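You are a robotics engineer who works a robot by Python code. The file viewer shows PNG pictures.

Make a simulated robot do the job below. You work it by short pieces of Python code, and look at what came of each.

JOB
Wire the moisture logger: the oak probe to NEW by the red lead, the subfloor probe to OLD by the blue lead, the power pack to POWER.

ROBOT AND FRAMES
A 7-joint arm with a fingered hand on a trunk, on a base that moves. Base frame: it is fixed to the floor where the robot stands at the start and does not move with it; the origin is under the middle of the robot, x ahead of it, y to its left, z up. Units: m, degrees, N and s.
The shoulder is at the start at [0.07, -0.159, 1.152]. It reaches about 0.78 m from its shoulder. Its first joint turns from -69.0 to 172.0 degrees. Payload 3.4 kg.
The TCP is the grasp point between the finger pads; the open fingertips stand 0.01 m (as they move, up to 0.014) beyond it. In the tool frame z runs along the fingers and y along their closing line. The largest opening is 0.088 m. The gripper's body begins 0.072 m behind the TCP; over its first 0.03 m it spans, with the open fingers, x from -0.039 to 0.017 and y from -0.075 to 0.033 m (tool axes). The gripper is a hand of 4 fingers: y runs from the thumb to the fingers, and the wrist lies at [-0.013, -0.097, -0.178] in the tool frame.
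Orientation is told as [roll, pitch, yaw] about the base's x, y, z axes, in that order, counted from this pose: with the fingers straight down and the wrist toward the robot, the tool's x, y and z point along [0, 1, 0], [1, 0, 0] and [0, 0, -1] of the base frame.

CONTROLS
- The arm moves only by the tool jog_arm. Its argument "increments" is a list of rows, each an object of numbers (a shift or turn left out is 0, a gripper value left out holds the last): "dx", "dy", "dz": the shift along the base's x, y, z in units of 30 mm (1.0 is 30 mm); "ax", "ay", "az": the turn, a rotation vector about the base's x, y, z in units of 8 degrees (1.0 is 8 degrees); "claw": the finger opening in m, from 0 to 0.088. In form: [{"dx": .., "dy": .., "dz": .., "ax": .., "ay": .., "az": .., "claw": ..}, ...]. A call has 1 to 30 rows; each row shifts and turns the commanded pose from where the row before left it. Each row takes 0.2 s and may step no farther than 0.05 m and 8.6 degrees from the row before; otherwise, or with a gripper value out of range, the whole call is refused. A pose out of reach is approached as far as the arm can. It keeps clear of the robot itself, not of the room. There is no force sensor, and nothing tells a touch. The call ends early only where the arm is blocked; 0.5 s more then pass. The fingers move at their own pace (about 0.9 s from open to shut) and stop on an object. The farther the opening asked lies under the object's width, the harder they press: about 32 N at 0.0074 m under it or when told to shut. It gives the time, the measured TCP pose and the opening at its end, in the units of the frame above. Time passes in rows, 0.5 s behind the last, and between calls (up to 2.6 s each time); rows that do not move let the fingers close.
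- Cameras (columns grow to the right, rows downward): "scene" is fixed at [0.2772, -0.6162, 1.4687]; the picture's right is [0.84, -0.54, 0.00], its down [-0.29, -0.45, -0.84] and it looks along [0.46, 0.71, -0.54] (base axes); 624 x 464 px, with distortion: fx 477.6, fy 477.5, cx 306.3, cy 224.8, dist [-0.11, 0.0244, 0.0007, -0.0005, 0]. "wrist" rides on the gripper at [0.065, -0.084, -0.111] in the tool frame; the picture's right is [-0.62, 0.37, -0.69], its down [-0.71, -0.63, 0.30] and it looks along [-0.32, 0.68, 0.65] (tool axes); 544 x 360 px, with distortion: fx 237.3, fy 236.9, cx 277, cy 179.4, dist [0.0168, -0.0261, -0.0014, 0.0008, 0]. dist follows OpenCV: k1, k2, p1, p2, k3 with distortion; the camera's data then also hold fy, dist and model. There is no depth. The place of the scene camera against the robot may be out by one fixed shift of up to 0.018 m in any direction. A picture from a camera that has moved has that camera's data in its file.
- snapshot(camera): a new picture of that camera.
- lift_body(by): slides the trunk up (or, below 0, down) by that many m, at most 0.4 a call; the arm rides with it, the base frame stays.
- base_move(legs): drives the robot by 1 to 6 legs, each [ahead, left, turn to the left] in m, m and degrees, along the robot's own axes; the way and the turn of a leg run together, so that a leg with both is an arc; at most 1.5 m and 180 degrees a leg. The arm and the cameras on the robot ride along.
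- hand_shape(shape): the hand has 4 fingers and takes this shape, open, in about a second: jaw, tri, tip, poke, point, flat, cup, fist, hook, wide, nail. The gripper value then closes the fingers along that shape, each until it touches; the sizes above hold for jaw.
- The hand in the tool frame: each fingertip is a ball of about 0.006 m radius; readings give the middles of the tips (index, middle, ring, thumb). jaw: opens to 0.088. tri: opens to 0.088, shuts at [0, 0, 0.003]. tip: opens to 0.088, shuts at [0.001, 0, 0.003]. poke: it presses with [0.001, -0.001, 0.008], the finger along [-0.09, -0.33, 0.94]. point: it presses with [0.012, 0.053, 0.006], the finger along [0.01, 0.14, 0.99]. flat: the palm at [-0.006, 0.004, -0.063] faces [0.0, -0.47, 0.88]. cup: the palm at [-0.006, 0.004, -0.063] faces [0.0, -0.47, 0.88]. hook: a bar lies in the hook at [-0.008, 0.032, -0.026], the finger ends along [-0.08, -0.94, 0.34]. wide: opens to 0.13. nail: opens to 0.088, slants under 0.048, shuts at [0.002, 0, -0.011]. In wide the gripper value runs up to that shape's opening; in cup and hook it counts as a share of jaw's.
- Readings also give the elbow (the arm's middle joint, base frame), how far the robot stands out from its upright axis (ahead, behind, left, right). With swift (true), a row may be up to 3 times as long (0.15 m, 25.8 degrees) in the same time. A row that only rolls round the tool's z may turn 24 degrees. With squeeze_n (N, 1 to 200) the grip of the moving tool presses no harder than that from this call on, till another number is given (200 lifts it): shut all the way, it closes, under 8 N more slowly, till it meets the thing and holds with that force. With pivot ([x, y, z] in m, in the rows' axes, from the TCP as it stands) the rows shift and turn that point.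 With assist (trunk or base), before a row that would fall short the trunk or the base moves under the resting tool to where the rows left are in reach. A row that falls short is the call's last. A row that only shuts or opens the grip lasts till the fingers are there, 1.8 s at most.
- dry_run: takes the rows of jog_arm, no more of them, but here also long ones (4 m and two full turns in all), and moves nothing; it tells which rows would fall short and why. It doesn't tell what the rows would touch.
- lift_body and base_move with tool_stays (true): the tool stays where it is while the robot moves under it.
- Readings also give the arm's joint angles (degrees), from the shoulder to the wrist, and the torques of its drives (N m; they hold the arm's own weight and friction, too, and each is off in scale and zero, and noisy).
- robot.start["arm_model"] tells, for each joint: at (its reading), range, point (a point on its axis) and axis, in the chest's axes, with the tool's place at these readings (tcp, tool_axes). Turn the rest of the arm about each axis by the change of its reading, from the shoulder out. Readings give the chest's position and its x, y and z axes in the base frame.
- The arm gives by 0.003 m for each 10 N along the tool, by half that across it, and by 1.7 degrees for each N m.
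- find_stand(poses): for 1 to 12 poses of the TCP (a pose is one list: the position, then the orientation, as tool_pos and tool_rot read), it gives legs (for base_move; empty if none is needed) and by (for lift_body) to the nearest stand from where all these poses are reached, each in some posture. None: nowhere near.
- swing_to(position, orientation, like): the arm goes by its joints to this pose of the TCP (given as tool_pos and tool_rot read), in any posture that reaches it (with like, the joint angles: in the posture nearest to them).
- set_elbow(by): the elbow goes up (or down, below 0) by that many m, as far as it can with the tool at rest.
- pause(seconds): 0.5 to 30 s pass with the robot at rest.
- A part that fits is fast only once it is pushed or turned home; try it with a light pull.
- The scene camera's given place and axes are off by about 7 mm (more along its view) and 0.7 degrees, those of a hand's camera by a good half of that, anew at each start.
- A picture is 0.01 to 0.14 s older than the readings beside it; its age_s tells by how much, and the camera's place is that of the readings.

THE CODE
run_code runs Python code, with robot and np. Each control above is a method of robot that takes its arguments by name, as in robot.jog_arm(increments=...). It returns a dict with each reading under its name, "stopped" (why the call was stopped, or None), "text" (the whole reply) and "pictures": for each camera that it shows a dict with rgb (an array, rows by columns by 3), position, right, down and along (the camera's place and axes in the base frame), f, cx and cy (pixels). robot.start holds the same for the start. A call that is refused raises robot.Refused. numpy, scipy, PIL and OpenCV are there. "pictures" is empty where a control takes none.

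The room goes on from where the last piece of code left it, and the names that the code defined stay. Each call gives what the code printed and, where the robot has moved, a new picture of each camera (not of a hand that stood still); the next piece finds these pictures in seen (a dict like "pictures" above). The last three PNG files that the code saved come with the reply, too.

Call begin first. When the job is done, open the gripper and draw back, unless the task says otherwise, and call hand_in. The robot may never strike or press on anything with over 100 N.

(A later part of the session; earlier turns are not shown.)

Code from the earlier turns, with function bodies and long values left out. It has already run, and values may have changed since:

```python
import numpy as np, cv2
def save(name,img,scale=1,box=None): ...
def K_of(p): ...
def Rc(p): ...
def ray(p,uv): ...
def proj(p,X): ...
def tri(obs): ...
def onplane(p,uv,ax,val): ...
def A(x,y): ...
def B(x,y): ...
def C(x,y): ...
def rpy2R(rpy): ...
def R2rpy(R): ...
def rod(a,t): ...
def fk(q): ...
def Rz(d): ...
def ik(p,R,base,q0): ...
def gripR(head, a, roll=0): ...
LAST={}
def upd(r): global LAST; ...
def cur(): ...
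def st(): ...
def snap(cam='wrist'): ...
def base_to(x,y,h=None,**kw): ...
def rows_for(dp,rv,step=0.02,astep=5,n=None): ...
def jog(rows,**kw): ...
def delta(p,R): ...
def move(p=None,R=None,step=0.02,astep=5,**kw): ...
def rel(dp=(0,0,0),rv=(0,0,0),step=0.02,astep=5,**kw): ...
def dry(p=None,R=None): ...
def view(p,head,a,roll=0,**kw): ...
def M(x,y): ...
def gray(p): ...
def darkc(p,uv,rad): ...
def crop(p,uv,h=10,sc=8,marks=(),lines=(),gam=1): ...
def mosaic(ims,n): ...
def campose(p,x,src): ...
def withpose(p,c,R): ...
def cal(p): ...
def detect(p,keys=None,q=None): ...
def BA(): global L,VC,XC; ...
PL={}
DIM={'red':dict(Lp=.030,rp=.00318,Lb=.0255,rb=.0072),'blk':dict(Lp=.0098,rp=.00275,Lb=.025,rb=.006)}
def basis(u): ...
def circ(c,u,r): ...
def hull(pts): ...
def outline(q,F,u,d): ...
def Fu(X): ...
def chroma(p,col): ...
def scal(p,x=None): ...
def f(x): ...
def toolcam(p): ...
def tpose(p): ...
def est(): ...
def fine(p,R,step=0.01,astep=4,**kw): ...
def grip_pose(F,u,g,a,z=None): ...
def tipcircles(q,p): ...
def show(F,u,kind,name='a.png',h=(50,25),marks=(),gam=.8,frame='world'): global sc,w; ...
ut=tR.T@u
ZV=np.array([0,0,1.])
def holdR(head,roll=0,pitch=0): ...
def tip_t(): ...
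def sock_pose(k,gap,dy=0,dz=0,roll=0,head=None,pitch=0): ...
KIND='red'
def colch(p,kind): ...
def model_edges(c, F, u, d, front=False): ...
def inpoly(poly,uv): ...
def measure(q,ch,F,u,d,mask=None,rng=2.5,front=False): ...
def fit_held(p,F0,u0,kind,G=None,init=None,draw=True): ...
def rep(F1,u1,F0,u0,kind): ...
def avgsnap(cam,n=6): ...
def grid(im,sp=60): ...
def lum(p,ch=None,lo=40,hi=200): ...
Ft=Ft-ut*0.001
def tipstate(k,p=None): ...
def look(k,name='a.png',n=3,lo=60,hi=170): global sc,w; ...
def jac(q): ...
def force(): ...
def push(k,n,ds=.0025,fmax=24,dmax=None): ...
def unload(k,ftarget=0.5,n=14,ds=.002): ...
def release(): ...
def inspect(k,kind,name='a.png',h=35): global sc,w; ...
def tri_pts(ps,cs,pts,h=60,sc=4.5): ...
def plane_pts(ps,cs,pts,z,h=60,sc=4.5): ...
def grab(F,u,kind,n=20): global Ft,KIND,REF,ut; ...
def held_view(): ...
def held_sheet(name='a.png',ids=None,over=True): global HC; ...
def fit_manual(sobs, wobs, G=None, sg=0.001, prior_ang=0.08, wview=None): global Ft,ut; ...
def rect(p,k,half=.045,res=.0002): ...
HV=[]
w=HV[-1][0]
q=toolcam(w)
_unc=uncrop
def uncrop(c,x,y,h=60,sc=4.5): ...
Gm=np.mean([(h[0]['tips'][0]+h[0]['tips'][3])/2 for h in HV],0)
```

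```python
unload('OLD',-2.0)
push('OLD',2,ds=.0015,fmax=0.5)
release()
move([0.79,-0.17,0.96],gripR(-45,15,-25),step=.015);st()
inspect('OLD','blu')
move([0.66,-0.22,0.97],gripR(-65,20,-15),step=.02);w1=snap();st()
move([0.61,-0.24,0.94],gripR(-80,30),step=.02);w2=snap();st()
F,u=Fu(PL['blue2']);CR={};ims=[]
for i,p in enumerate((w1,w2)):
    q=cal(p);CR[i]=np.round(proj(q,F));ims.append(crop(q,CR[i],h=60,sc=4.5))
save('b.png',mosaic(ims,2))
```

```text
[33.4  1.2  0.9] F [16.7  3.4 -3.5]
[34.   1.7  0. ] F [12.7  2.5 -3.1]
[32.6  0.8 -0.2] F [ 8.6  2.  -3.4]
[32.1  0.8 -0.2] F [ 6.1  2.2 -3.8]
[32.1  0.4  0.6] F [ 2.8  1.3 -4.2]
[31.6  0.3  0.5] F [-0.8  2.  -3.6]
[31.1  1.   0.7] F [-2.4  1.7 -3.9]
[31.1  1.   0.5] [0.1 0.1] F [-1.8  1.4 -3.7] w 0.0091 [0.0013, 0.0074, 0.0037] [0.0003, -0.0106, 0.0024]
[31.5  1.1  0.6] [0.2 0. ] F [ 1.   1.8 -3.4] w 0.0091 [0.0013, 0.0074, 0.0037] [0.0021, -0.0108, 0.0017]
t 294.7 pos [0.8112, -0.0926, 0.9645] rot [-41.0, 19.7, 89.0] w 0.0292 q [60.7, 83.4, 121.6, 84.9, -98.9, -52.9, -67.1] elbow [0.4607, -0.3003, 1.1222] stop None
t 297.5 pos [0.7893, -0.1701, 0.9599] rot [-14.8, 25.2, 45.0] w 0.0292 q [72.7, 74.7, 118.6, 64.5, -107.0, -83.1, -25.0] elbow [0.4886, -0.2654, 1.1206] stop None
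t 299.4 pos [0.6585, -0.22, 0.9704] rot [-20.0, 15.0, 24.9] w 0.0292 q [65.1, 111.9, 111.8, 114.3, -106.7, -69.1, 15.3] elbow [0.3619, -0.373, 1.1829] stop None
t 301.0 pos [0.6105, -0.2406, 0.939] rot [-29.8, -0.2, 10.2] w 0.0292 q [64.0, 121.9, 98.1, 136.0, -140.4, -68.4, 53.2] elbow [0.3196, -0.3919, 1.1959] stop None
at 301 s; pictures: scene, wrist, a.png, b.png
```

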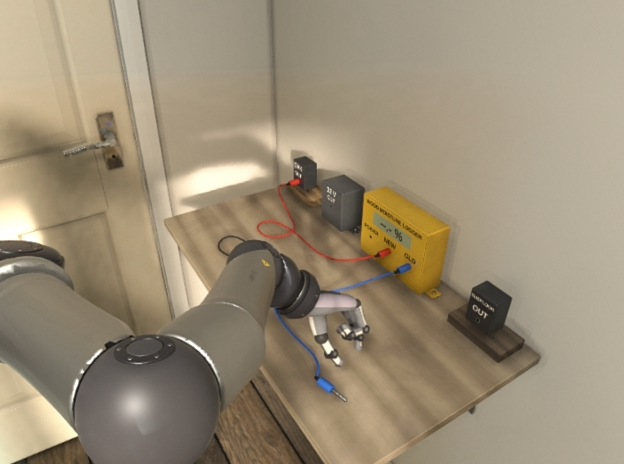

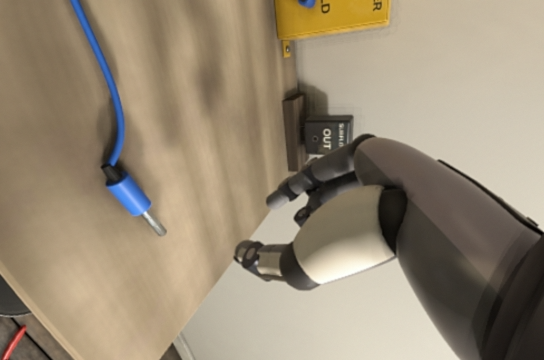

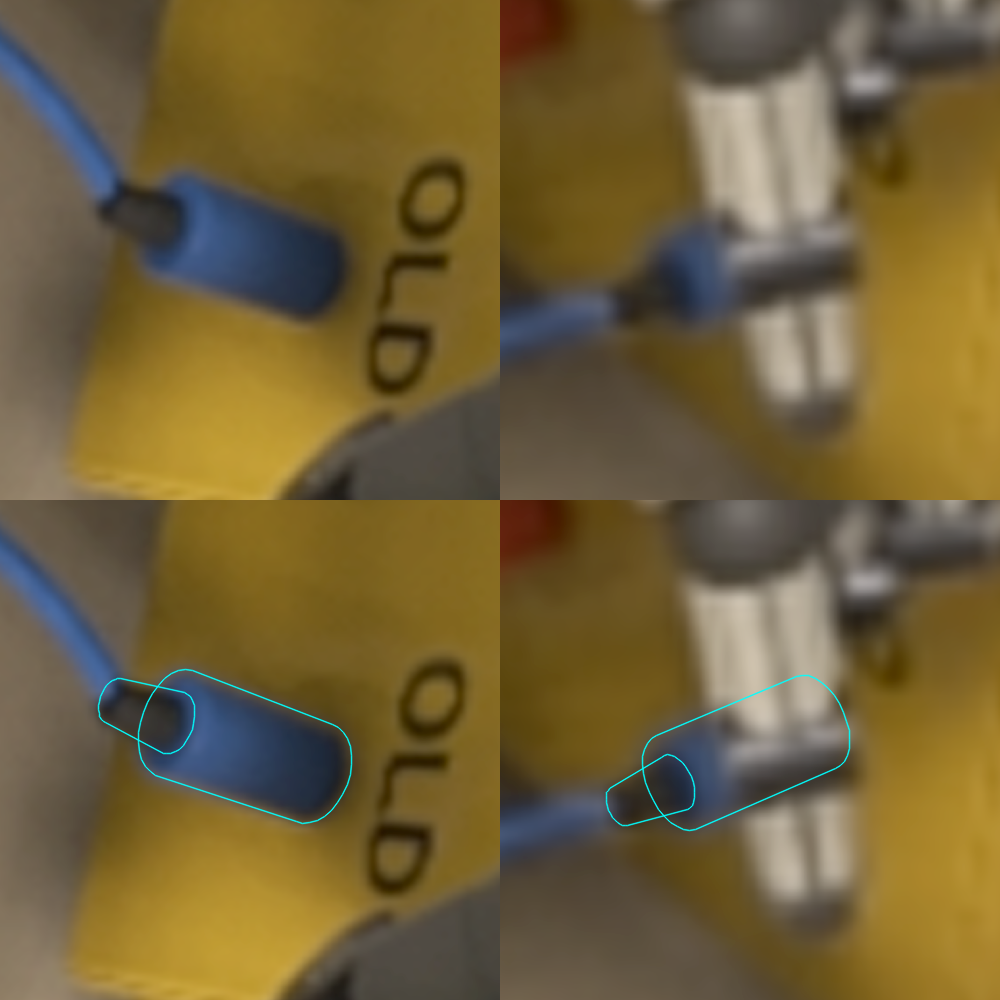

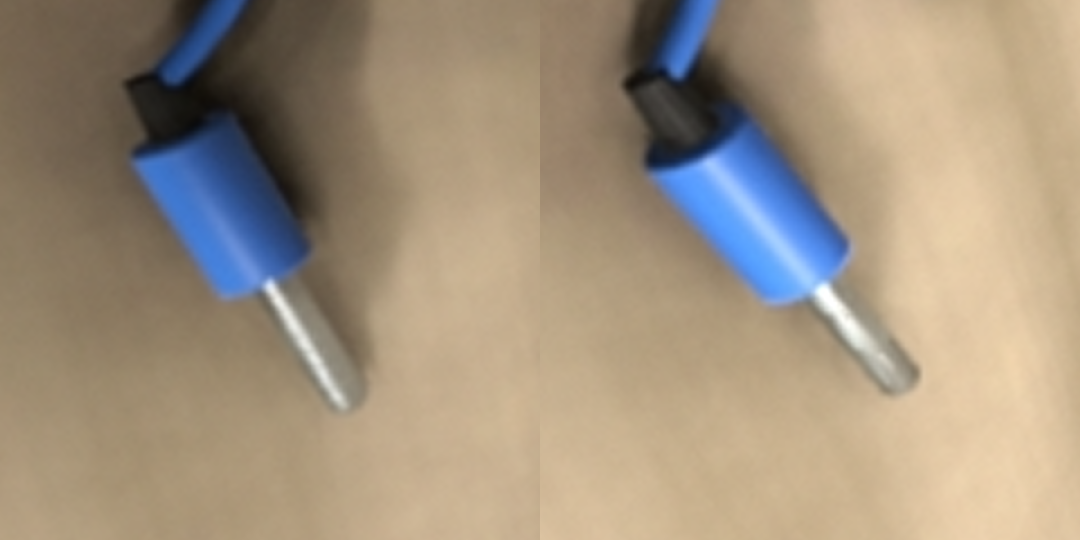

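```python
X=plane_pts((w1,w2),CR,[[(353,411),(905,388)],[(266,269),(803,267)],[(180,136),(697,138)]],0.8568)
u=X[0]-X[2];u[2]=0;u/=np.linalg.norm(u);F=X[1].copy()
gp,gR=grip_pose(F,u,0.015,40,0.8567);print(gp,R2rpy(gR))
dry(gp,gR)
move(gp+[0,0,0.05],gR);st()
fine(gp+[0,0,0.018],gR);st();fine(gp+[0,0,0.006],gR,step=.005);fine(gp,gR,step=.003);st()
show(F,u,'blu');print(tpose(w)[0],gp)
```

```text
[ 0.5978 -0.2603  0.5988 -0.2595]
[ 0.5917 -0.2305  0.5924 -0.2305]
[ 0.5861 -0.2057  0.5872 -0.2059]
[ 0.5893 -0.2143  0.8588] [-40.       0.      12.1448]
every row is in reach
fingertips at the last pose, as now bent (base frame): [[0.609, -0.211, 0.857], [0.582, -0.194, 0.894], [0.581, -0.201, 0.908], [0.569, -0.219, 0.856]]
t 302.2 pos [0.5892, -0.2135, 0.9083] rot [-40.1, 0.3, 11.9] w 0.0292 q [59.4, 111.1, 93.6, 140.5, -154.4, -83.7, 61.1] elbow [0.3683, -0.3742, 1.1773] stop None
t 303.4 pos [0.5887, -0.2155, 0.8767] rot [-40.3, -0.1, 12.3] w 0.0292 q [57.2, 107.7, 88.5, 138.1, -160.6, -82.4, 66.0] elbow [0.3786, -0.3672, 1.1718] stop None
t 305.2 pos [0.588, -0.2145, 0.8588] rot [-39.8, 0.2, 12.2] w 0.0293 q [56.4, 105.5, 86.1, 136.1, -162.6, -81.6, 68.6] elbow [0.3844, -0.3621, 1.165] stop None
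[ 0.5891 -0.2142  0.8587] [ 0.5893 -0.2143  0.8588]
at 305 s; pictures: scene, wrist, a.png
```

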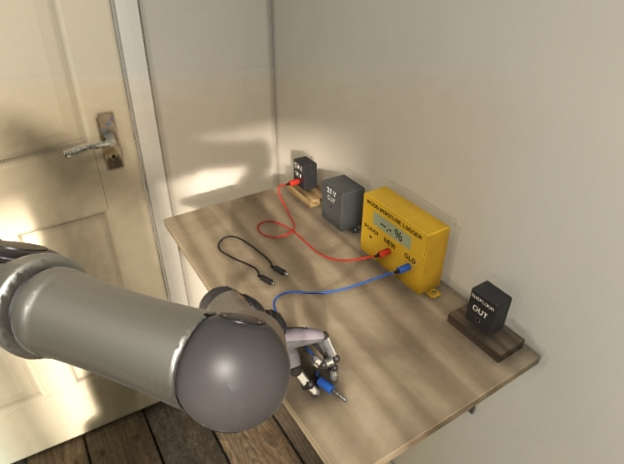

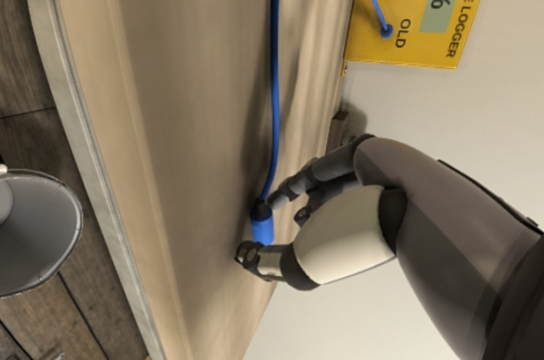

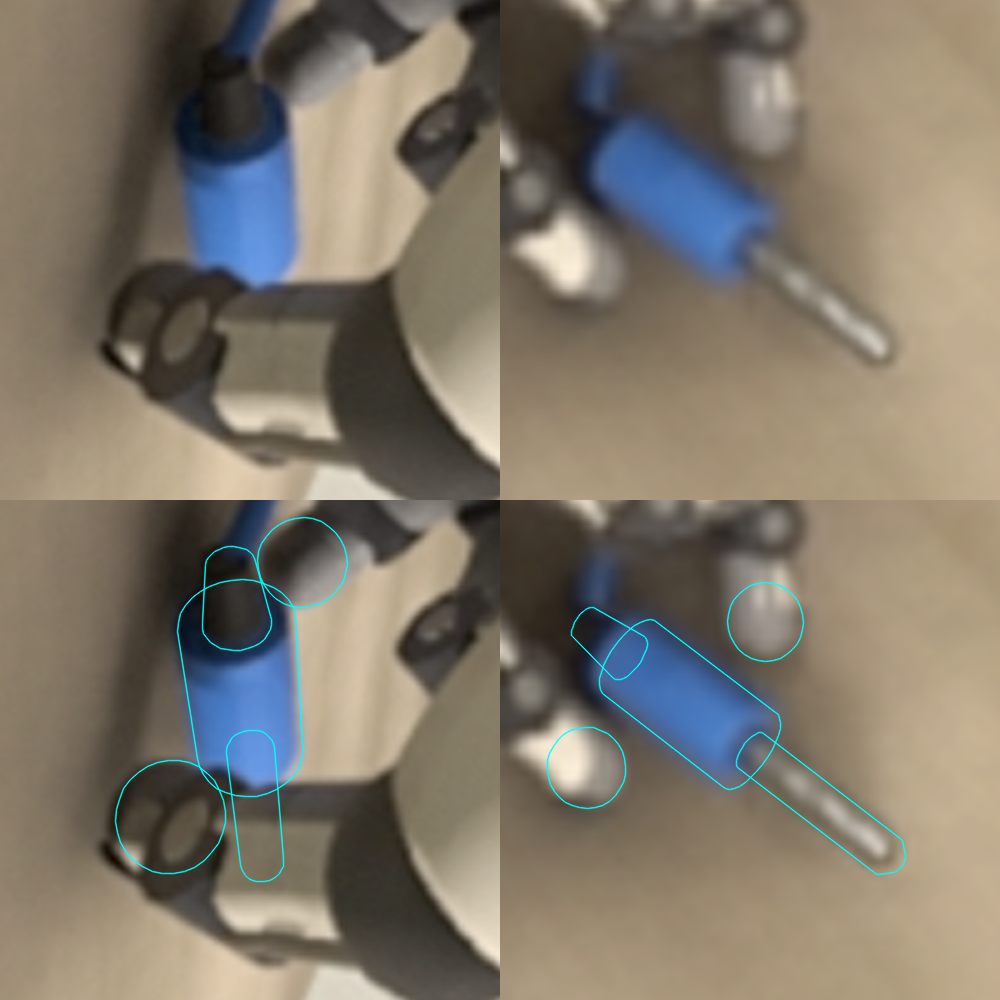

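```python
grab(F,u,'blu')
rel([0,0,0.045],step=0.008);st()
HV=[];held_view()
move([0.70,-0.25,0.92],holdR(-45,-10),step=.012,astep=4);held_view();st()
dry(*sock_pose('SUB',-0.045,roll=-20))
held_sheet('b.png')
```

```text
t 307.3 pos [0.5907, -0.2127, 0.8598] rot [-39.7, -0.3, 12.3] w 0.0062 q [56.4, 105.4, 86.0, 136.1, -163.1, -81.7, 68.9] elbow [0.3877, -0.3619, 1.1632] stop None
[[0.0001, 0.0104, 0.004], [-0.0068, -0.0022, -0.0453], [-0.0206, -0.0054, -0.0521], [-0.0003, -0.0077, 0.0016]]
[-0.0115 -0.0022  0.0136] [-0.769  -0.0035  0.6393]
t 309.1 pos [0.5891, -0.2136, 0.9037] rot [-39.8, 0.2, 12.4] w 0.0068 q [56.7, 111.4, 95.0, 140.7, -155.0, -82.5, 62.4] elbow [0.3671, -0.3707, 1.1841] stop None
t 311.8 pos [0.7, -0.2476, 0.921] rot [-39.4, 9.5, 45.1] w 0.0074 q [50.7, 116.2, 104.8, 115.6, -132.5, -37.8, 11.1] elbow [0.3521, -0.3718, 1.2058] stop None
every row is in reach
fingertips at the last pose, as now bent (base frame): [[0.857, -0.268, 0.893], [0.829, -0.263, 0.941], [0.836, -0.26, 0.954], [0.855, -0.287, 0.902]]
at 312 s; pictures: scene, wrist, a.png, b.png
```

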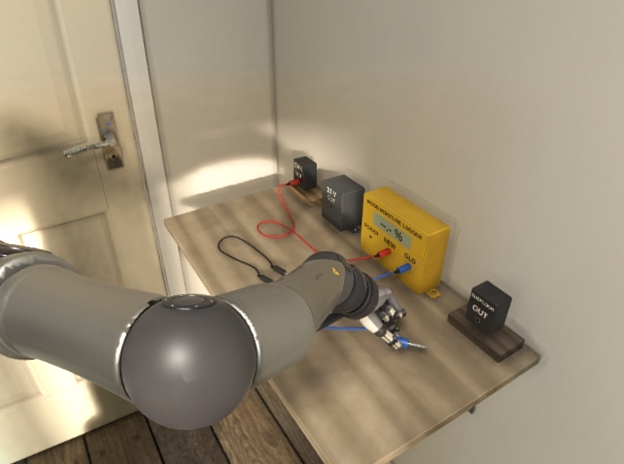

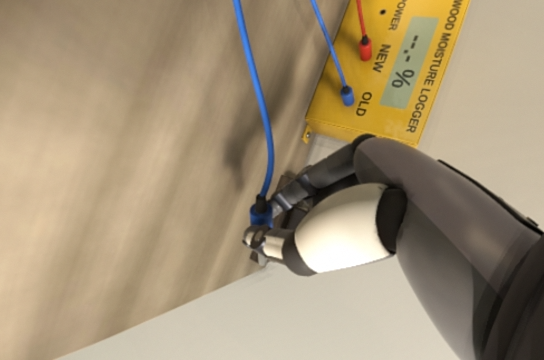

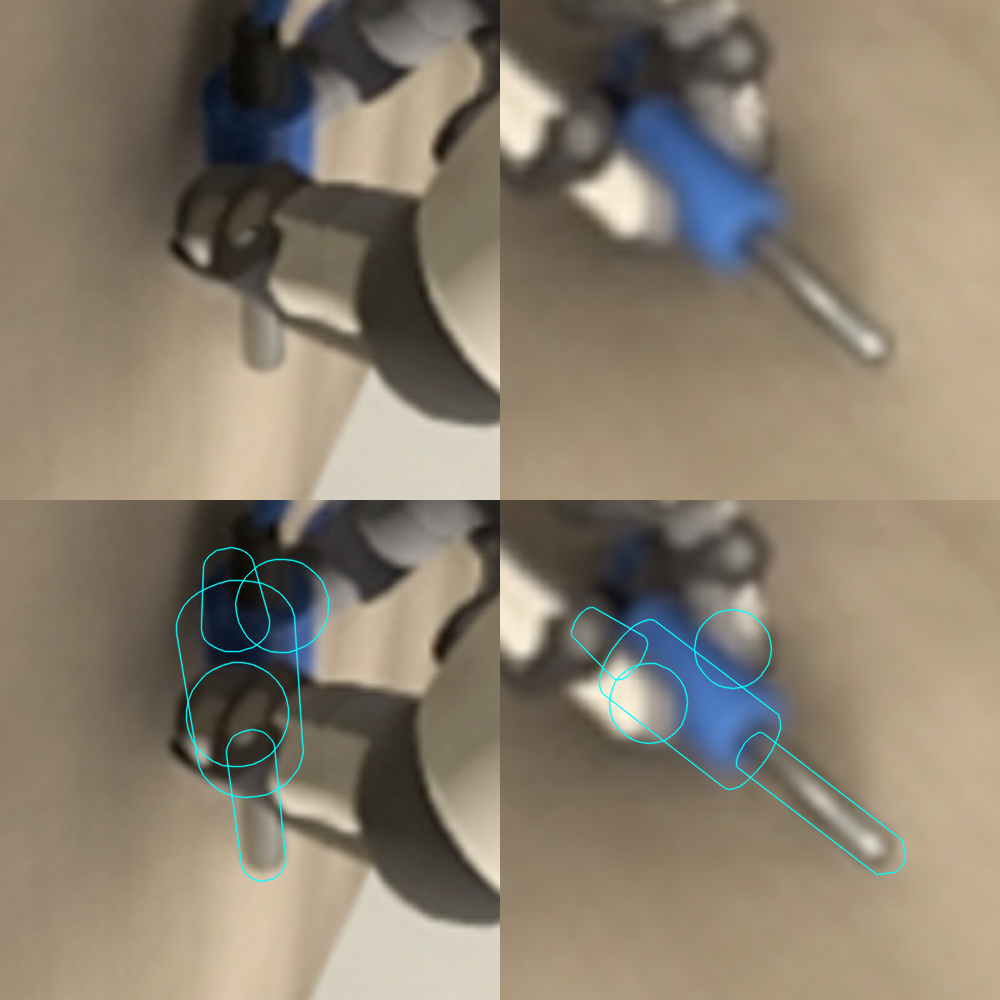

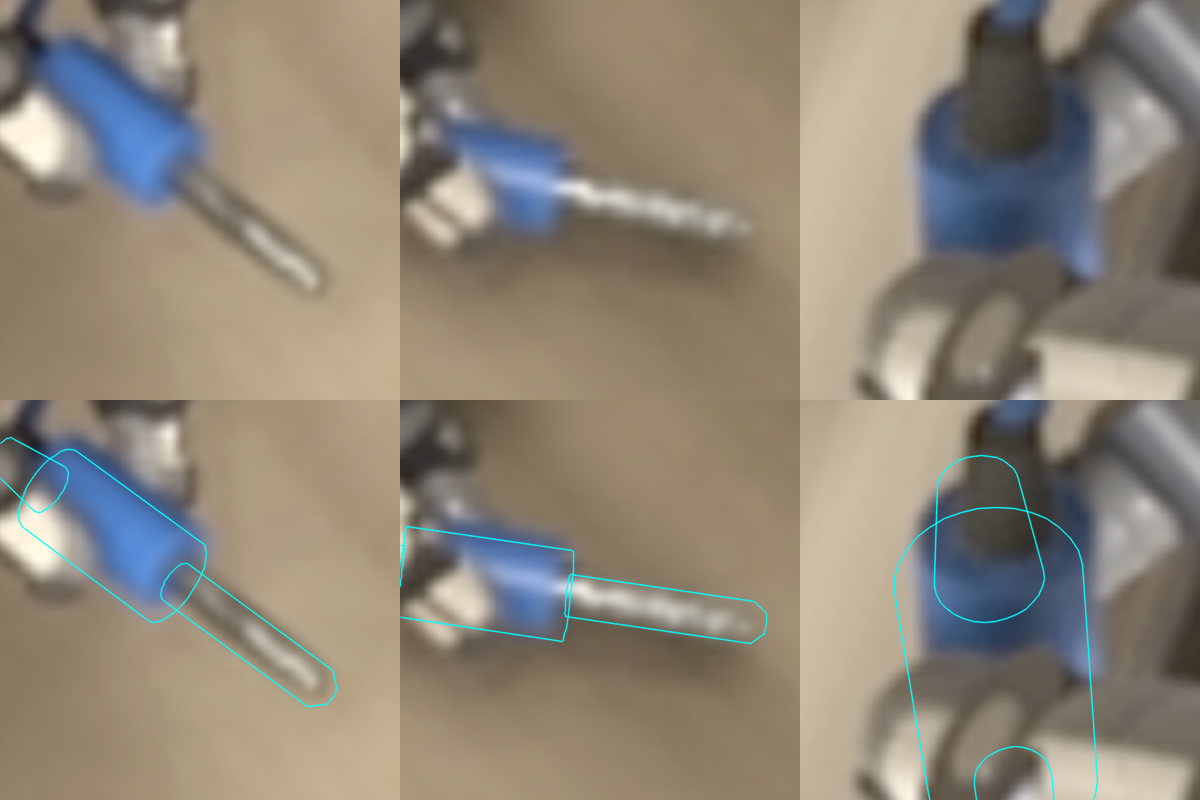

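```python
move(*sock_pose('SUB',0.03,dz=.004,roll=-20),step=.012,astep=4);held_view();st();print(LAST['fingertips'])
held_sheet()
w=HV[-1][0];q=toolcam(w);save('b.png',np.hstack([crop(q,(262,235),h=45,sc=8,gam=.6),crop(q,(262,235),h=45,sc=8,gam=.6,lines=outline(q,Ft,ut,DIM[KIND]))]))
```

```text
t 314.7 pos [0.7805, -0.2728, 0.9054] rot [-39.8, 20.2, 88.2] w 0.0074 q [54.4, 103.5, 103.4, 80.2, -59.0, -34.7, -104.8] elbow [0.4001, -0.3544, 1.167] stop None
[[0.0012, 0.0108, 0.0045], [-0.0066, -0.0019, -0.0494], [-0.0209, -0.0048, -0.0554], [0.0012, -0.009, 0.0024]]
at 315 s; pictures: scene, wrist, a.png, b.png
```

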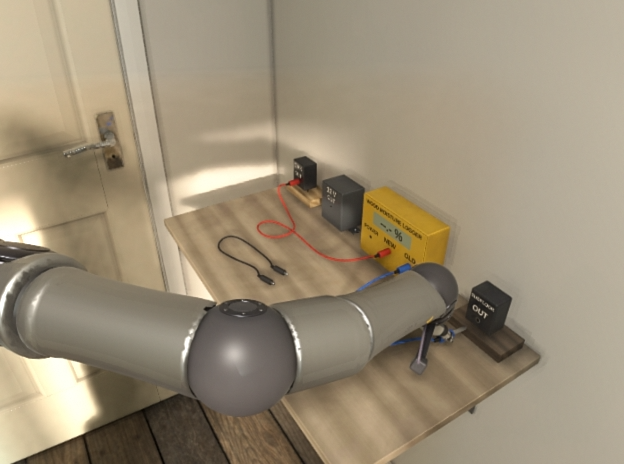

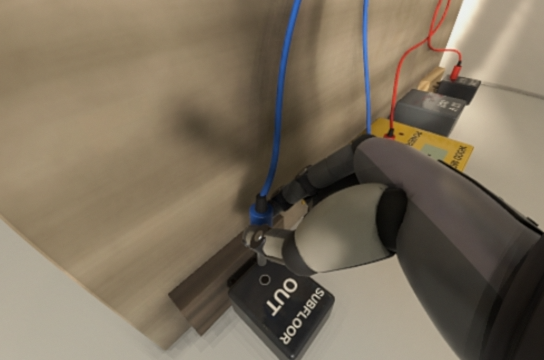

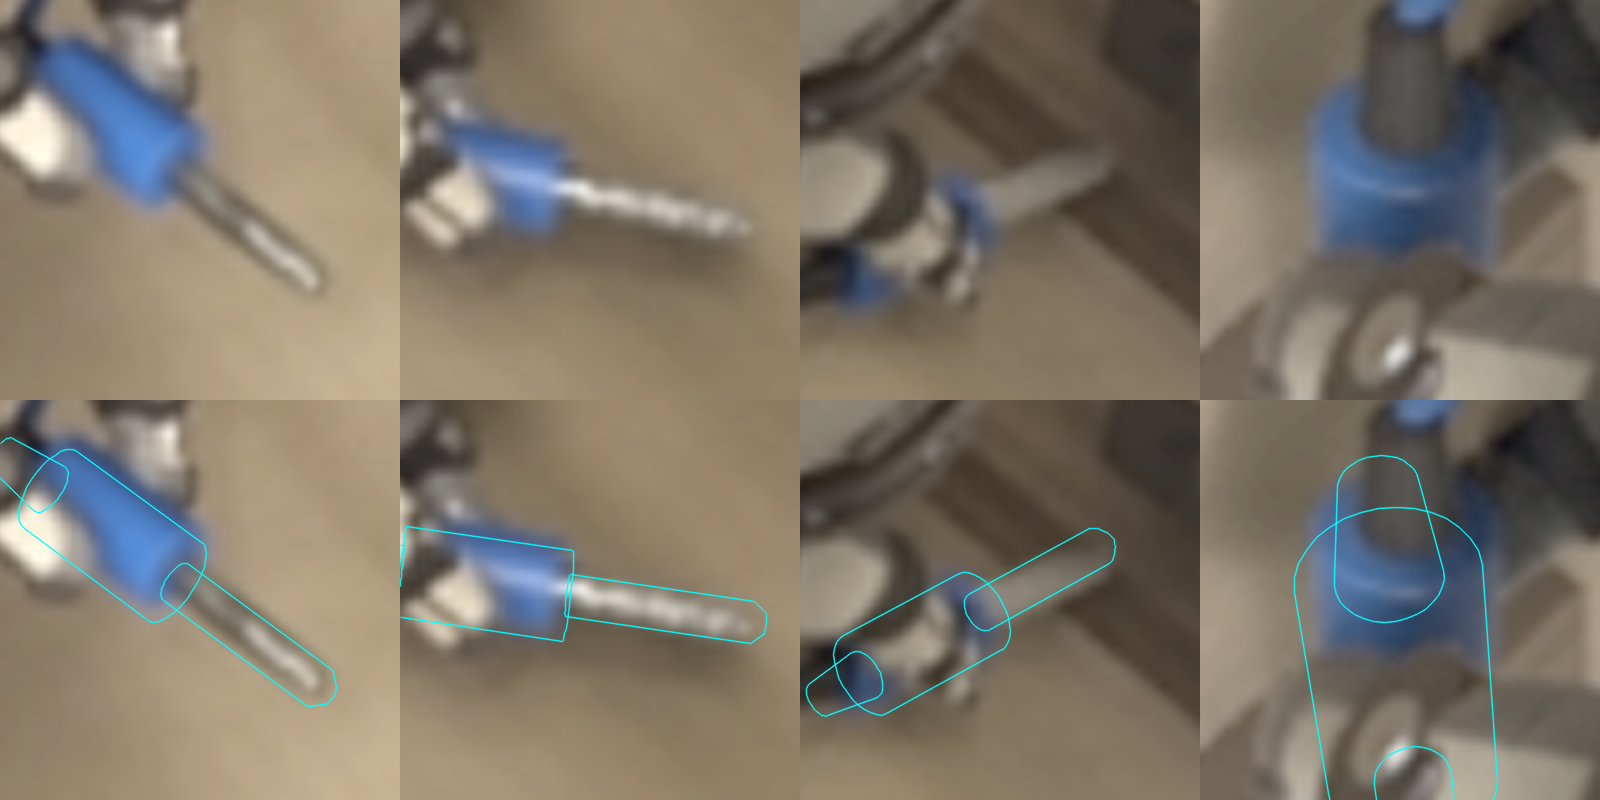

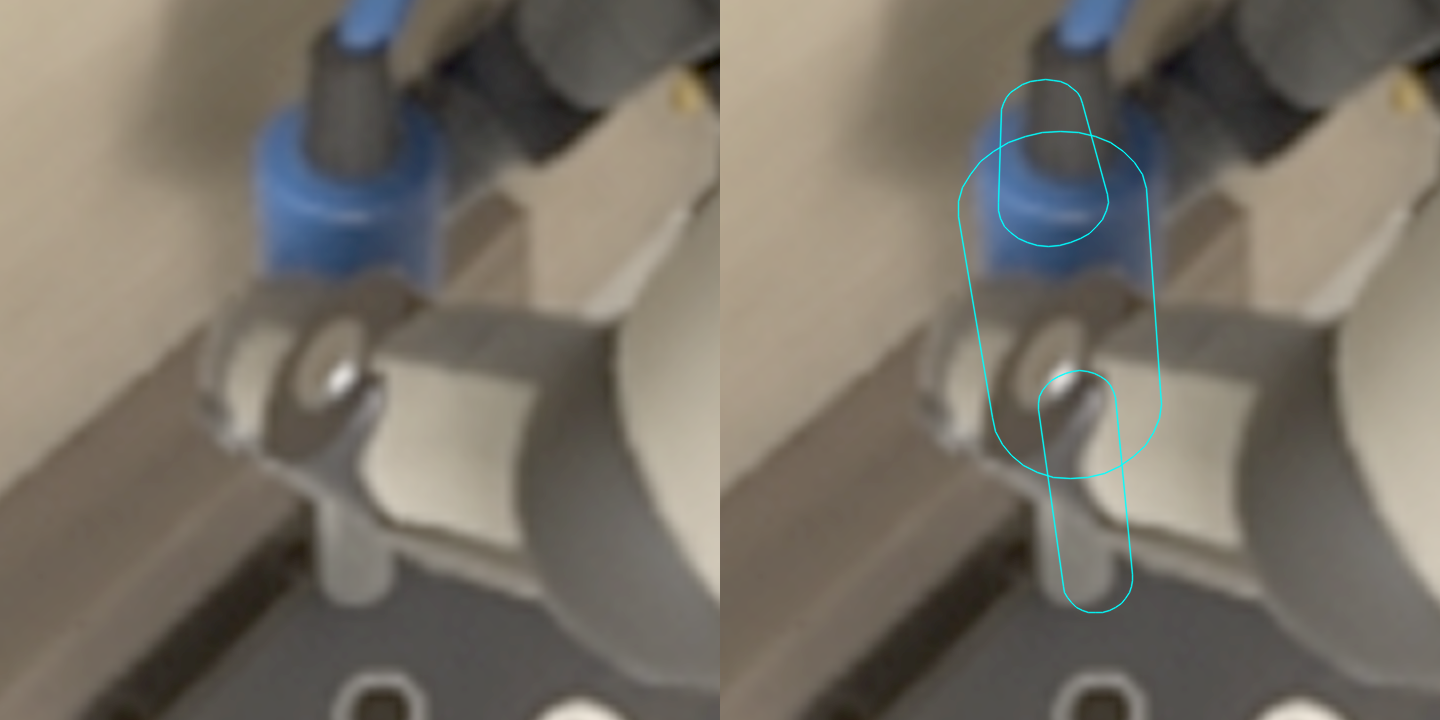

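```python
Gm=np.mean([(h[0]['tips'][0]+h[0]['tips'][3])/2 for h in HV],0);print(Gm)
fit_manual({0:[(.03,324,288,.9),(0,178,180,.9)],1:[(.03,359,228,.6),(0,167,192,.6)],2:[(.03,316,158,.5),(0,183,208,.6)]},[(-.0255,206,135,.4),(-.0355,207,28,.8),(.03,-261.6,263.0,.3)],Gm,prior_ang=.1)
fine(*sock_pose('SUB',0.022,roll=-20),step=.005,astep=2);print(tipstate('SUB'))
fine(*sock_pose('SUB',0.010,roll=-20),step=.005);print(tipstate('SUB'))
fine(*sock_pose('SUB',0.004,roll=-20),step=.002);look('SUB',lo=20,hi=130);TQ0=np.array(LAST['joint torques']);st()
```

```text
[0.0009 0.0007 0.0035]
tip shift fwd,left,up mm [-0.6 -0.5 -1.9] yaw,pitch-up [-4.5 -1.7]
[ 0.1  0.3  0.3 -0.2  1.5  0.3 -0.5  0.4  0.1  0.3  0.1  0.9 -0.5 -0.2  1.  -1.   0.3 -0.6 -0.9 -1.6  1.2  0.2 -0.2 -0.3  1.   0.1  0.2 -0.3 -0.3 -0.4 -0.8
 -0.1  0.1  0.2  0.1]
[-0.0105 -0.0003  0.0141] [-0.7474 -0.0829  0.6592]
(array([-23. ,  -1.5,   0.7]), array([-0.1,  0.2]))
(array([-9.6, -0.2, -1.6]), array([ 0.4, -0.1]))
tip (in,left,up) mm, (yaw,pitch) [-2.2  0.4 -0.7] [-0.2  0.1] w 0.0074 tq [4.15, 6.57, 5.39, -1.02, 0.18, 0.2, 0.01]
t 317.8 pos [0.8085, -0.2751, 0.9025] rot [-39.8, 19.9, 92.9] w 0.0074 q [58.7, 96.7, 102.7, 67.5, -53.5, -42.3, -117.5] elbow [0.4211, -0.3401, 1.148] stop None
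at 318 s; pictures: scene, wrist, a.png
```

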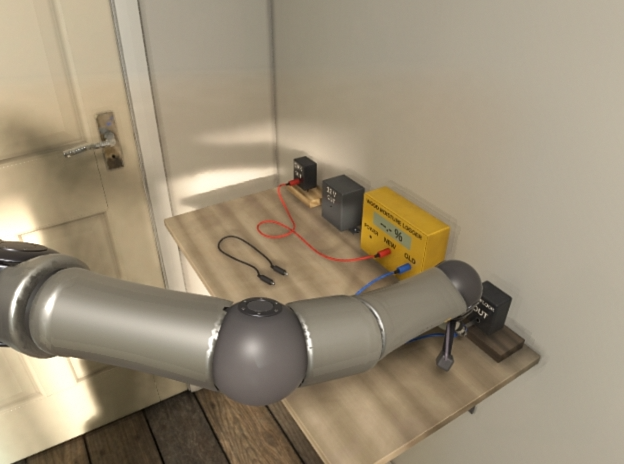

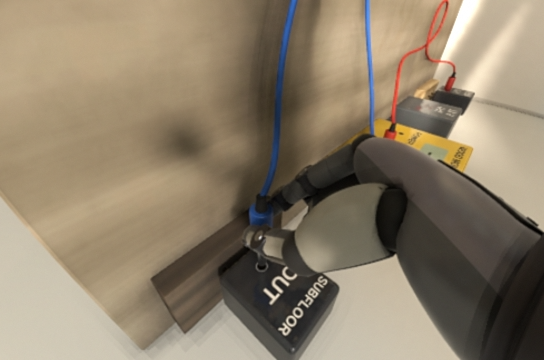

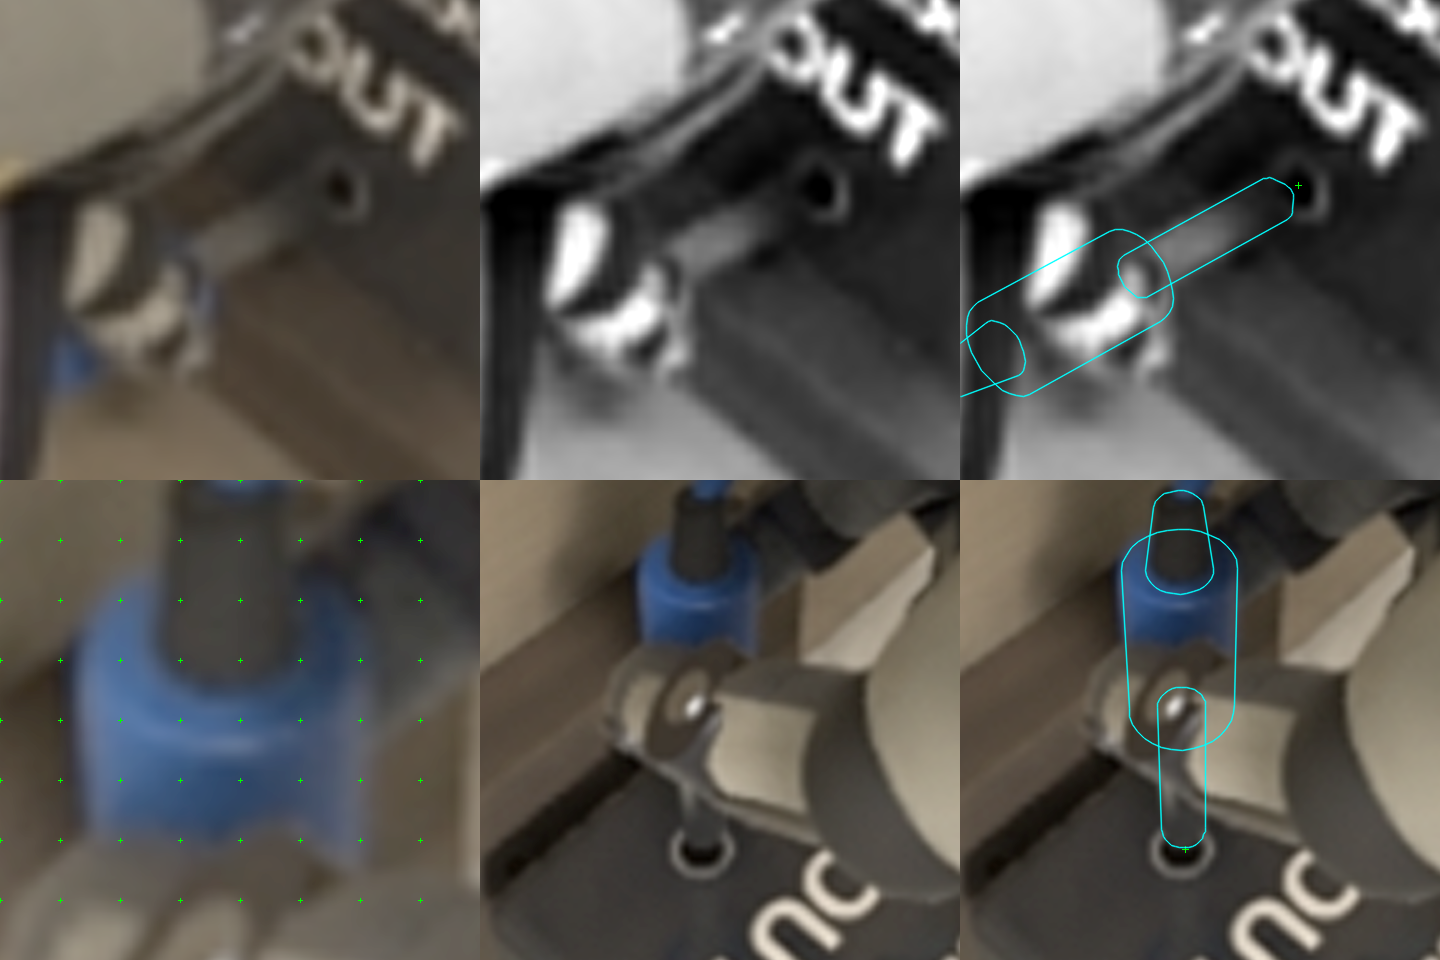

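```python
push('SUB',5,ds=.002,fmax=4)
if force()[0]<4:
    push('SUB',7,ds=.0025,fmax=7);rel(-ZV*.0006)
    push('SUB',10,ds=.0025,fmax=16,dmax=35)
look('SUB',lo=20,hi=130);st()
```

```text
[-1.3 -0.  -0.3] [-0.2  0.1] F [-0.1  0.4  0.2] w 0.0074 [0.0012, 0.0108, 0.0045] [0.0012, -0.009, 0.0024]
[0.6 0.4 1. ] [-0.3  0.1] F [-0.2  0.1  0.1] w 0.0066 [0.0012, 0.0108, 0.0045] [-0.0003, -0.0101, 0.002]
[2.3 0.  0.6] [-0.3  0.1] F [ 0.6  0.2 -0.2] w 0.0066 [0.0012, 0.0108, 0.0045] [-0.0003, -0.0101, 0.002]
[ 4.6  0.3 -1. ] [-0.3  0.1] F [ 1.4  1.  -0.8] w 0.0066 [0.0012, 0.0108, 0.0045] [0.0008, -0.0101, 0.0019]
[ 5.5  0.2 -0.2] [-0.2  0.1] F [ 1.3  0.9 -0.9] w 0.0066 [0.0012, 0.0108, 0.0045] [0.0008, -0.0101, 0.0019]
[ 8.3 -0.5 -0.4] [-0.3  0.1] F [-0.   0.5 -0. ] w 0.0066 [0.0012, 0.0108, 0.0045] [0.0008, -0.0101, 0.0019]
[10.9  0.5  0.3] [-0.2  0.1] F [0.8 0.7 0.1] w 0.0066 [0.0012, 0.0108, 0.0045] [0.0008, -0.0101, 0.0019]
[12.2 -0.7  0.7] [-0.3  0.1] F [ 1.5  1.2 -1. ] w 0.0069 [0.003, 0.0107, 0.0043] [0.0015, -0.0092, 0.0016]
[13.1 -0.5  0.3] [-0.2  0. ] F [ 4.6  0.8 -0.2] w 0.0065 [0.0021, 0.0109, 0.0042] [0.0026, -0.0073, 0.002]
[16.   0.4  0.8] [-0.1 -0.1] F [6.1 1.1 0.5] w 0.0057 [0.0005, 0.0105, 0.004] [0.0026, -0.0073, 0.002]
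[18.6  0.8  0.3] [-0.1 -0. ] F [6.2 1.3 0.6] w 0.0057 [0.0005, 0.0105, 0.004] [0.0026, -0.0073, 0.002]
[19.7 -0.2  0.4] [-0.1 -0.1] F [7.7 1.5 0.7] w 0.0057 [0.0005, 0.0105, 0.004] [0.0026, -0.0073, 0.002]
[21.7 -0.5  0. ] [-0.1 -0. ] F [10.3  2.3 -0.4] w 0.0058 [0.0005, 0.0105, 0.004] [0.0026, -0.0073, 0.002]
[22.8  0.4 -0.1] [-0.1 -0.1] F [13.5  2.8 -0.5] w 0.006 [0.0005, 0.0105, 0.004] [0.0026, -0.0073, 0.002]
[26.5 -0.9 -0. ] [-0.2 -0.1] F [12.2  3.3 -0.9] w 0.006 [0.0005, 0.0105, 0.004] [0.0026, -0.0088, 0.0016]
[28.5 -0.4  0.6] [-0.2 -0.2] F [11.   3.3  0.2] w 0.006 [0.0005, 0.0105, 0.004] [0.0026, -0.0088, 0.0016]
[32.1 -0.8 -0.6] [-0.2 -0.2] F [11.2  2.1  0.2] w 0.006 [0.0005, 0.0105, 0.004] [0.0026, -0.0088, 0.0016]
[33.5 -0.3  0.4] [-0.2 -0.2] F [11.7  2.8  0.7] w 0.006 [0.0005, 0.0105, 0.004] [0.0026, -0.0088, 0.0016]
[33.8 -0.3  0.3] [-0.1 -0.2] F [14.9  3.2 -0.1] w 0.006 [0.0005, 0.0105, 0.004] [0.0026, -0.0088, 0.0016]
[34.9 -0.6  0.8] [-0.1 -0.3] F [18.4  2.1 -0.8] w 0.0065 [0.0023, 0.0107, 0.0043] [0.0036, -0.0073, 0.002]
tip (in,left,up) mm, (yaw,pitch) [34.9 -0.6  0.8] [-0.1 -0.3] w 0.0065 tq [9.08, 4.25, 7.37, -1.34, 0.44, 3.24, -0.47]
t 334.3 pos [0.8453, -0.2773, 0.9043] rot [-39.4, 20.0, 93.2] w 0.0065 q [63.4, 84.3, 105.1, 47.0, -56.1, -51.4, -123.2] elbow [0.4603, -0.3012, 1.1196] stop None
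at 334 s; pictures: scene, wrist, a.png
```

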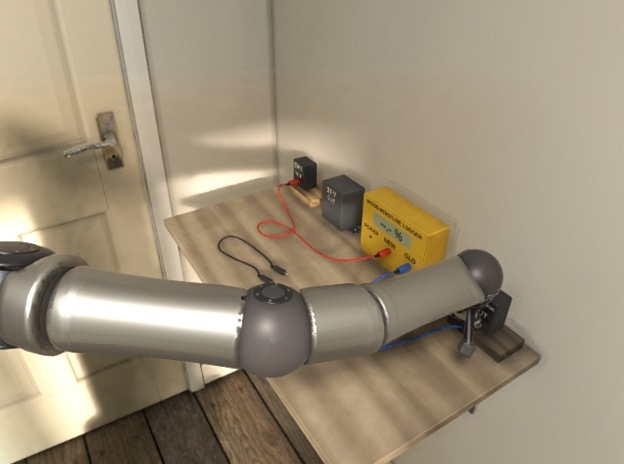

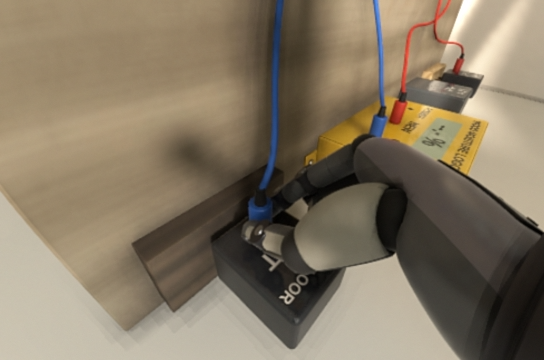

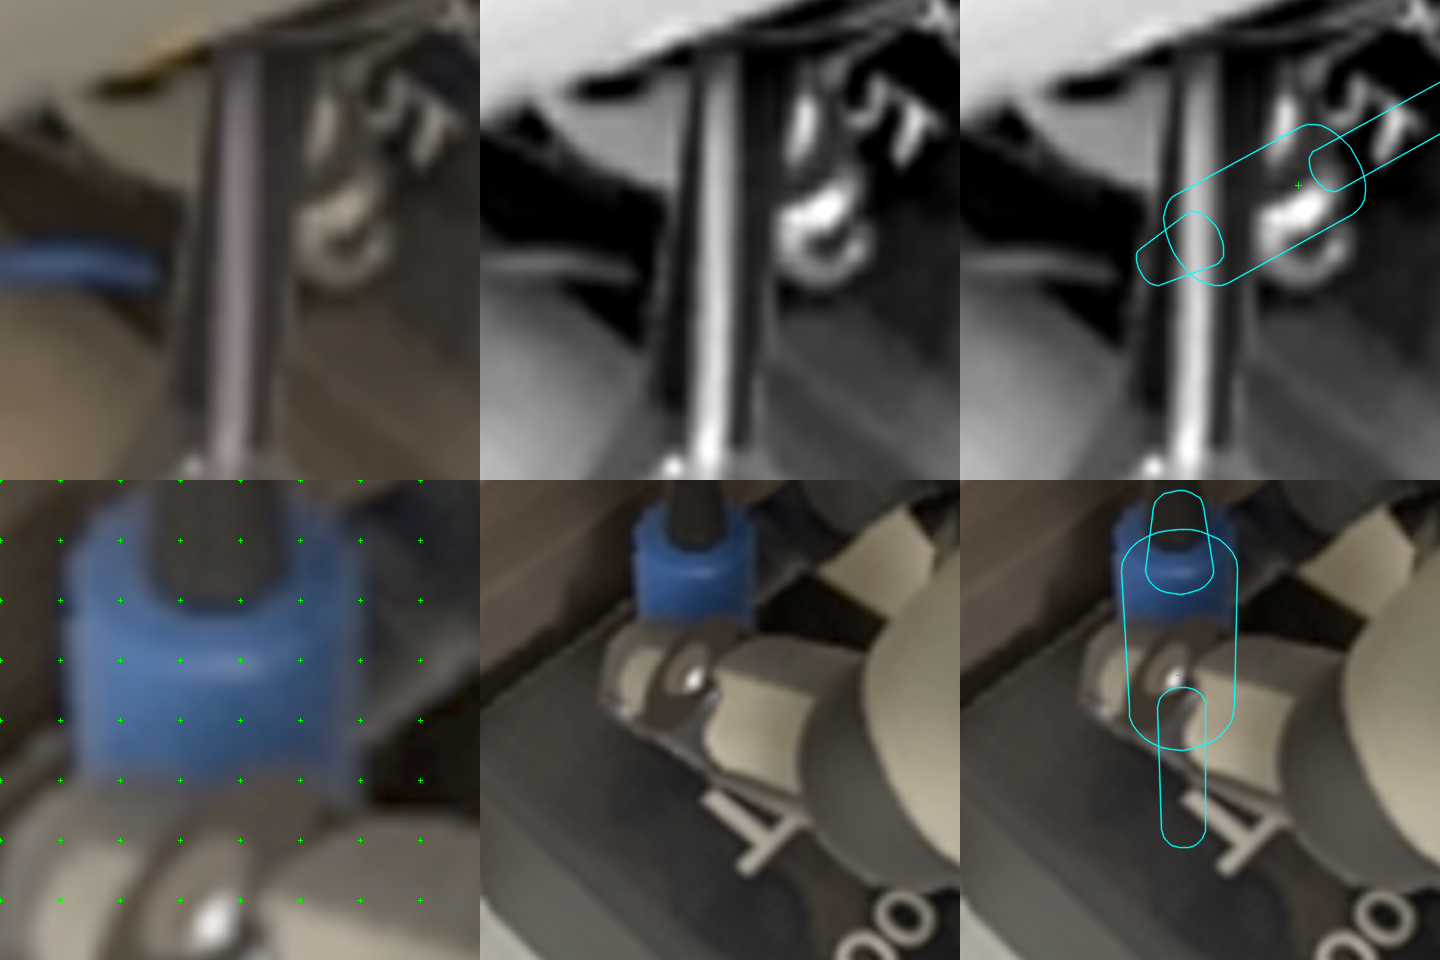

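```python
unload('SUB',-2.0)
push('SUB',2,ds=.0015,fmax=0.5)
release()
move([0.775,-0.335,0.96],gripR(-50,20,-15),step=.015);st()
inspect('SUB','blu')
move([0.70,-0.10,1.02],gripR(-50,25),step=.025);st()
```

```text
[34.7 -0.4  0.8] F [14.8  2.8 -1.1]
[34.2 -0.5  0.1] F [11.5  2.5 -1.1]
[33.8 -0.8  0.7] F [ 8.2  3.3 -1.6]
[33.8 -1.   0.3] F [ 5.6  2.6 -1.8]
[32.9  0.2  0.2] F [ 2.2  3.  -2.6]
[32.8 -1.5 -0.1] F [-1.4  2.9 -2.5]
[32.5 -1.5 -0. ] F [-3.   2.3 -2. ]
[32.6 -1.6 -0.3] [-0.3  0.2] F [-3.   2.6 -1.3] w 0.0059 [0.0007, 0.0112, 0.0034] [0.001, -0.0084, 0.0016]
[33.4 -0.1  0.3] [-0.2  0.2] F [ 2.1  2.8 -2.2] w 0.0059 [0.0018, 0.0103, 0.0038] [0.0021, -0.009, 0.0014]
t 344.1 pos [0.8033, -0.269, 0.9663] rot [-39.9, 20.0, 92.9] w 0.0279 q [66.7, 100.0, 107.1, 72.2, -64.5, -51.5, -108.0] elbow [0.4089, -0.3487, 1.1536] stop None
t 347.2 pos [0.7753, -0.3368, 0.9584] rot [-19.9, 14.9, 39.9] w 0.0279 q [55.3, 100.0, 118.6, 68.1, -85.1, -58.6, -38.9] elbow [0.4097, -0.3477, 1.1652] stop None
t 349.8 pos [0.6994, -0.0999, 1.0221] rot [-25.2, 0.0, 40.0] w 0.0279 q [59.9, 99.7, 127.1, 117.3, -116.9, -66.5, 16.9] elbow [0.4136, -0.3469, 1.1651] stop None
at 350 s; pictures: scene, wrist, a.png
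```

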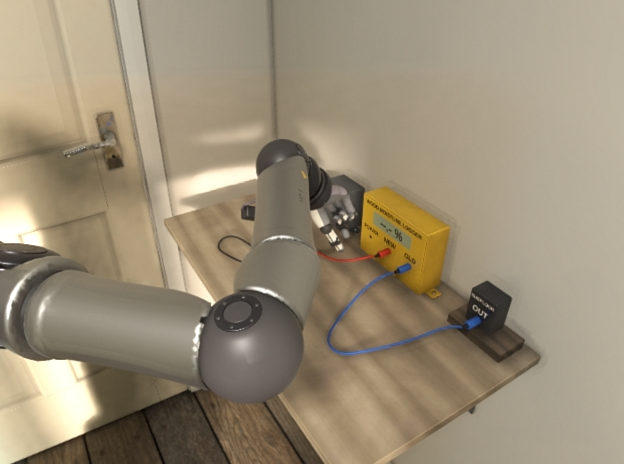

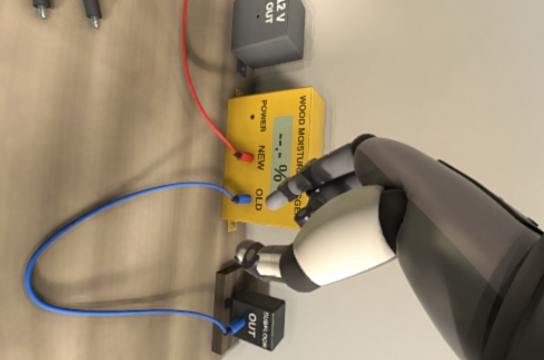

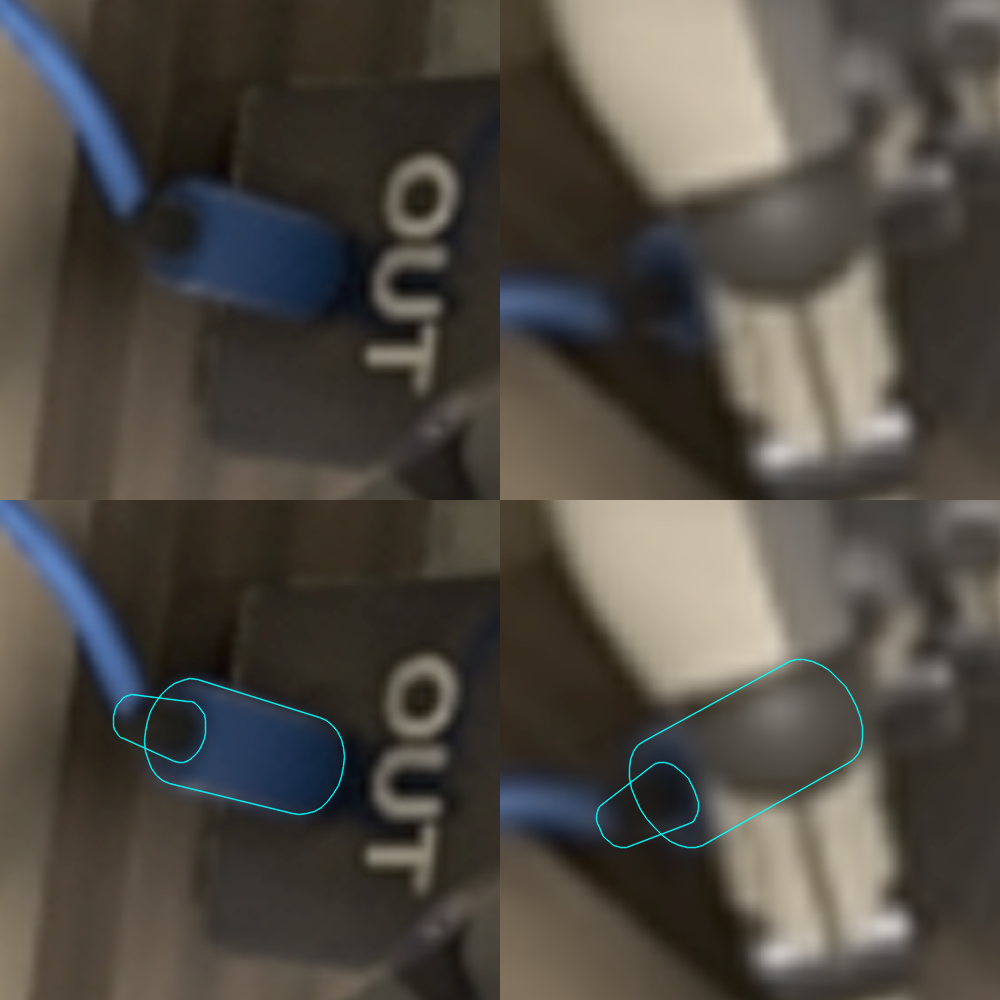

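```python
base_to(0.075,0.06,54,tool_stays=True);st();print(LAST['stands out'])
move([0.72,0.05,0.97],gripR(-60,15,-15),step=.02);w1=snap();st()
move([0.68,0.05,0.94],gripR(-75,30),step=.02);w2=snap();st()
CR={};ims=[]
for i,p in enumerate((w1,w2)):
    q=cal(p);CR[i]=np.round(proj(q,[0.657,0.066,0.856]))
    ims.append(crop(q,CR[i],h=80,sc=4.5,gam=.7,lines=outline(q,*Fu(PL['blk1']),DIM['blk'])+outline(q,*Fu(PL['blk2']),DIM['blk'])))
save('b.png',mosaic(ims,2))
```

```text
base [0.0744, 0.0593, 1.1402] [0.0714, 0.0628, 54.2] None
t 354.9 pos [0.701, -0.0967, 1.0229] rot [-24.7, -0.1, 40.7] w 0.0279 q [68.7, 136.1, 104.6, 111.0, -94.8, -43.6, -9.8] elbow [0.3204, -0.2352, 1.2112] stop None
[0.28, 0.255, 0.255, 0.629]
t 357.2 pos [0.7181, 0.0515, 0.9687] rot [-15.0, 15.0, 30.1] w 0.0279 q [56.8, 102.6, 121.2, 98.5, -104.1, -71.7, 18.8] elbow [0.4564, -0.1547, 1.1731] stop None
t 358.8 pos [0.6817, 0.0484, 0.9405] rot [-29.9, -0.4, 14.9] w 0.0278 q [52.0, 105.0, 114.4, 120.7, -136.0, -79.6, 58.1] elbow [0.4502, -0.1586, 1.1773] stop None
at 359 s; pictures: scene, wrist, b.png
```

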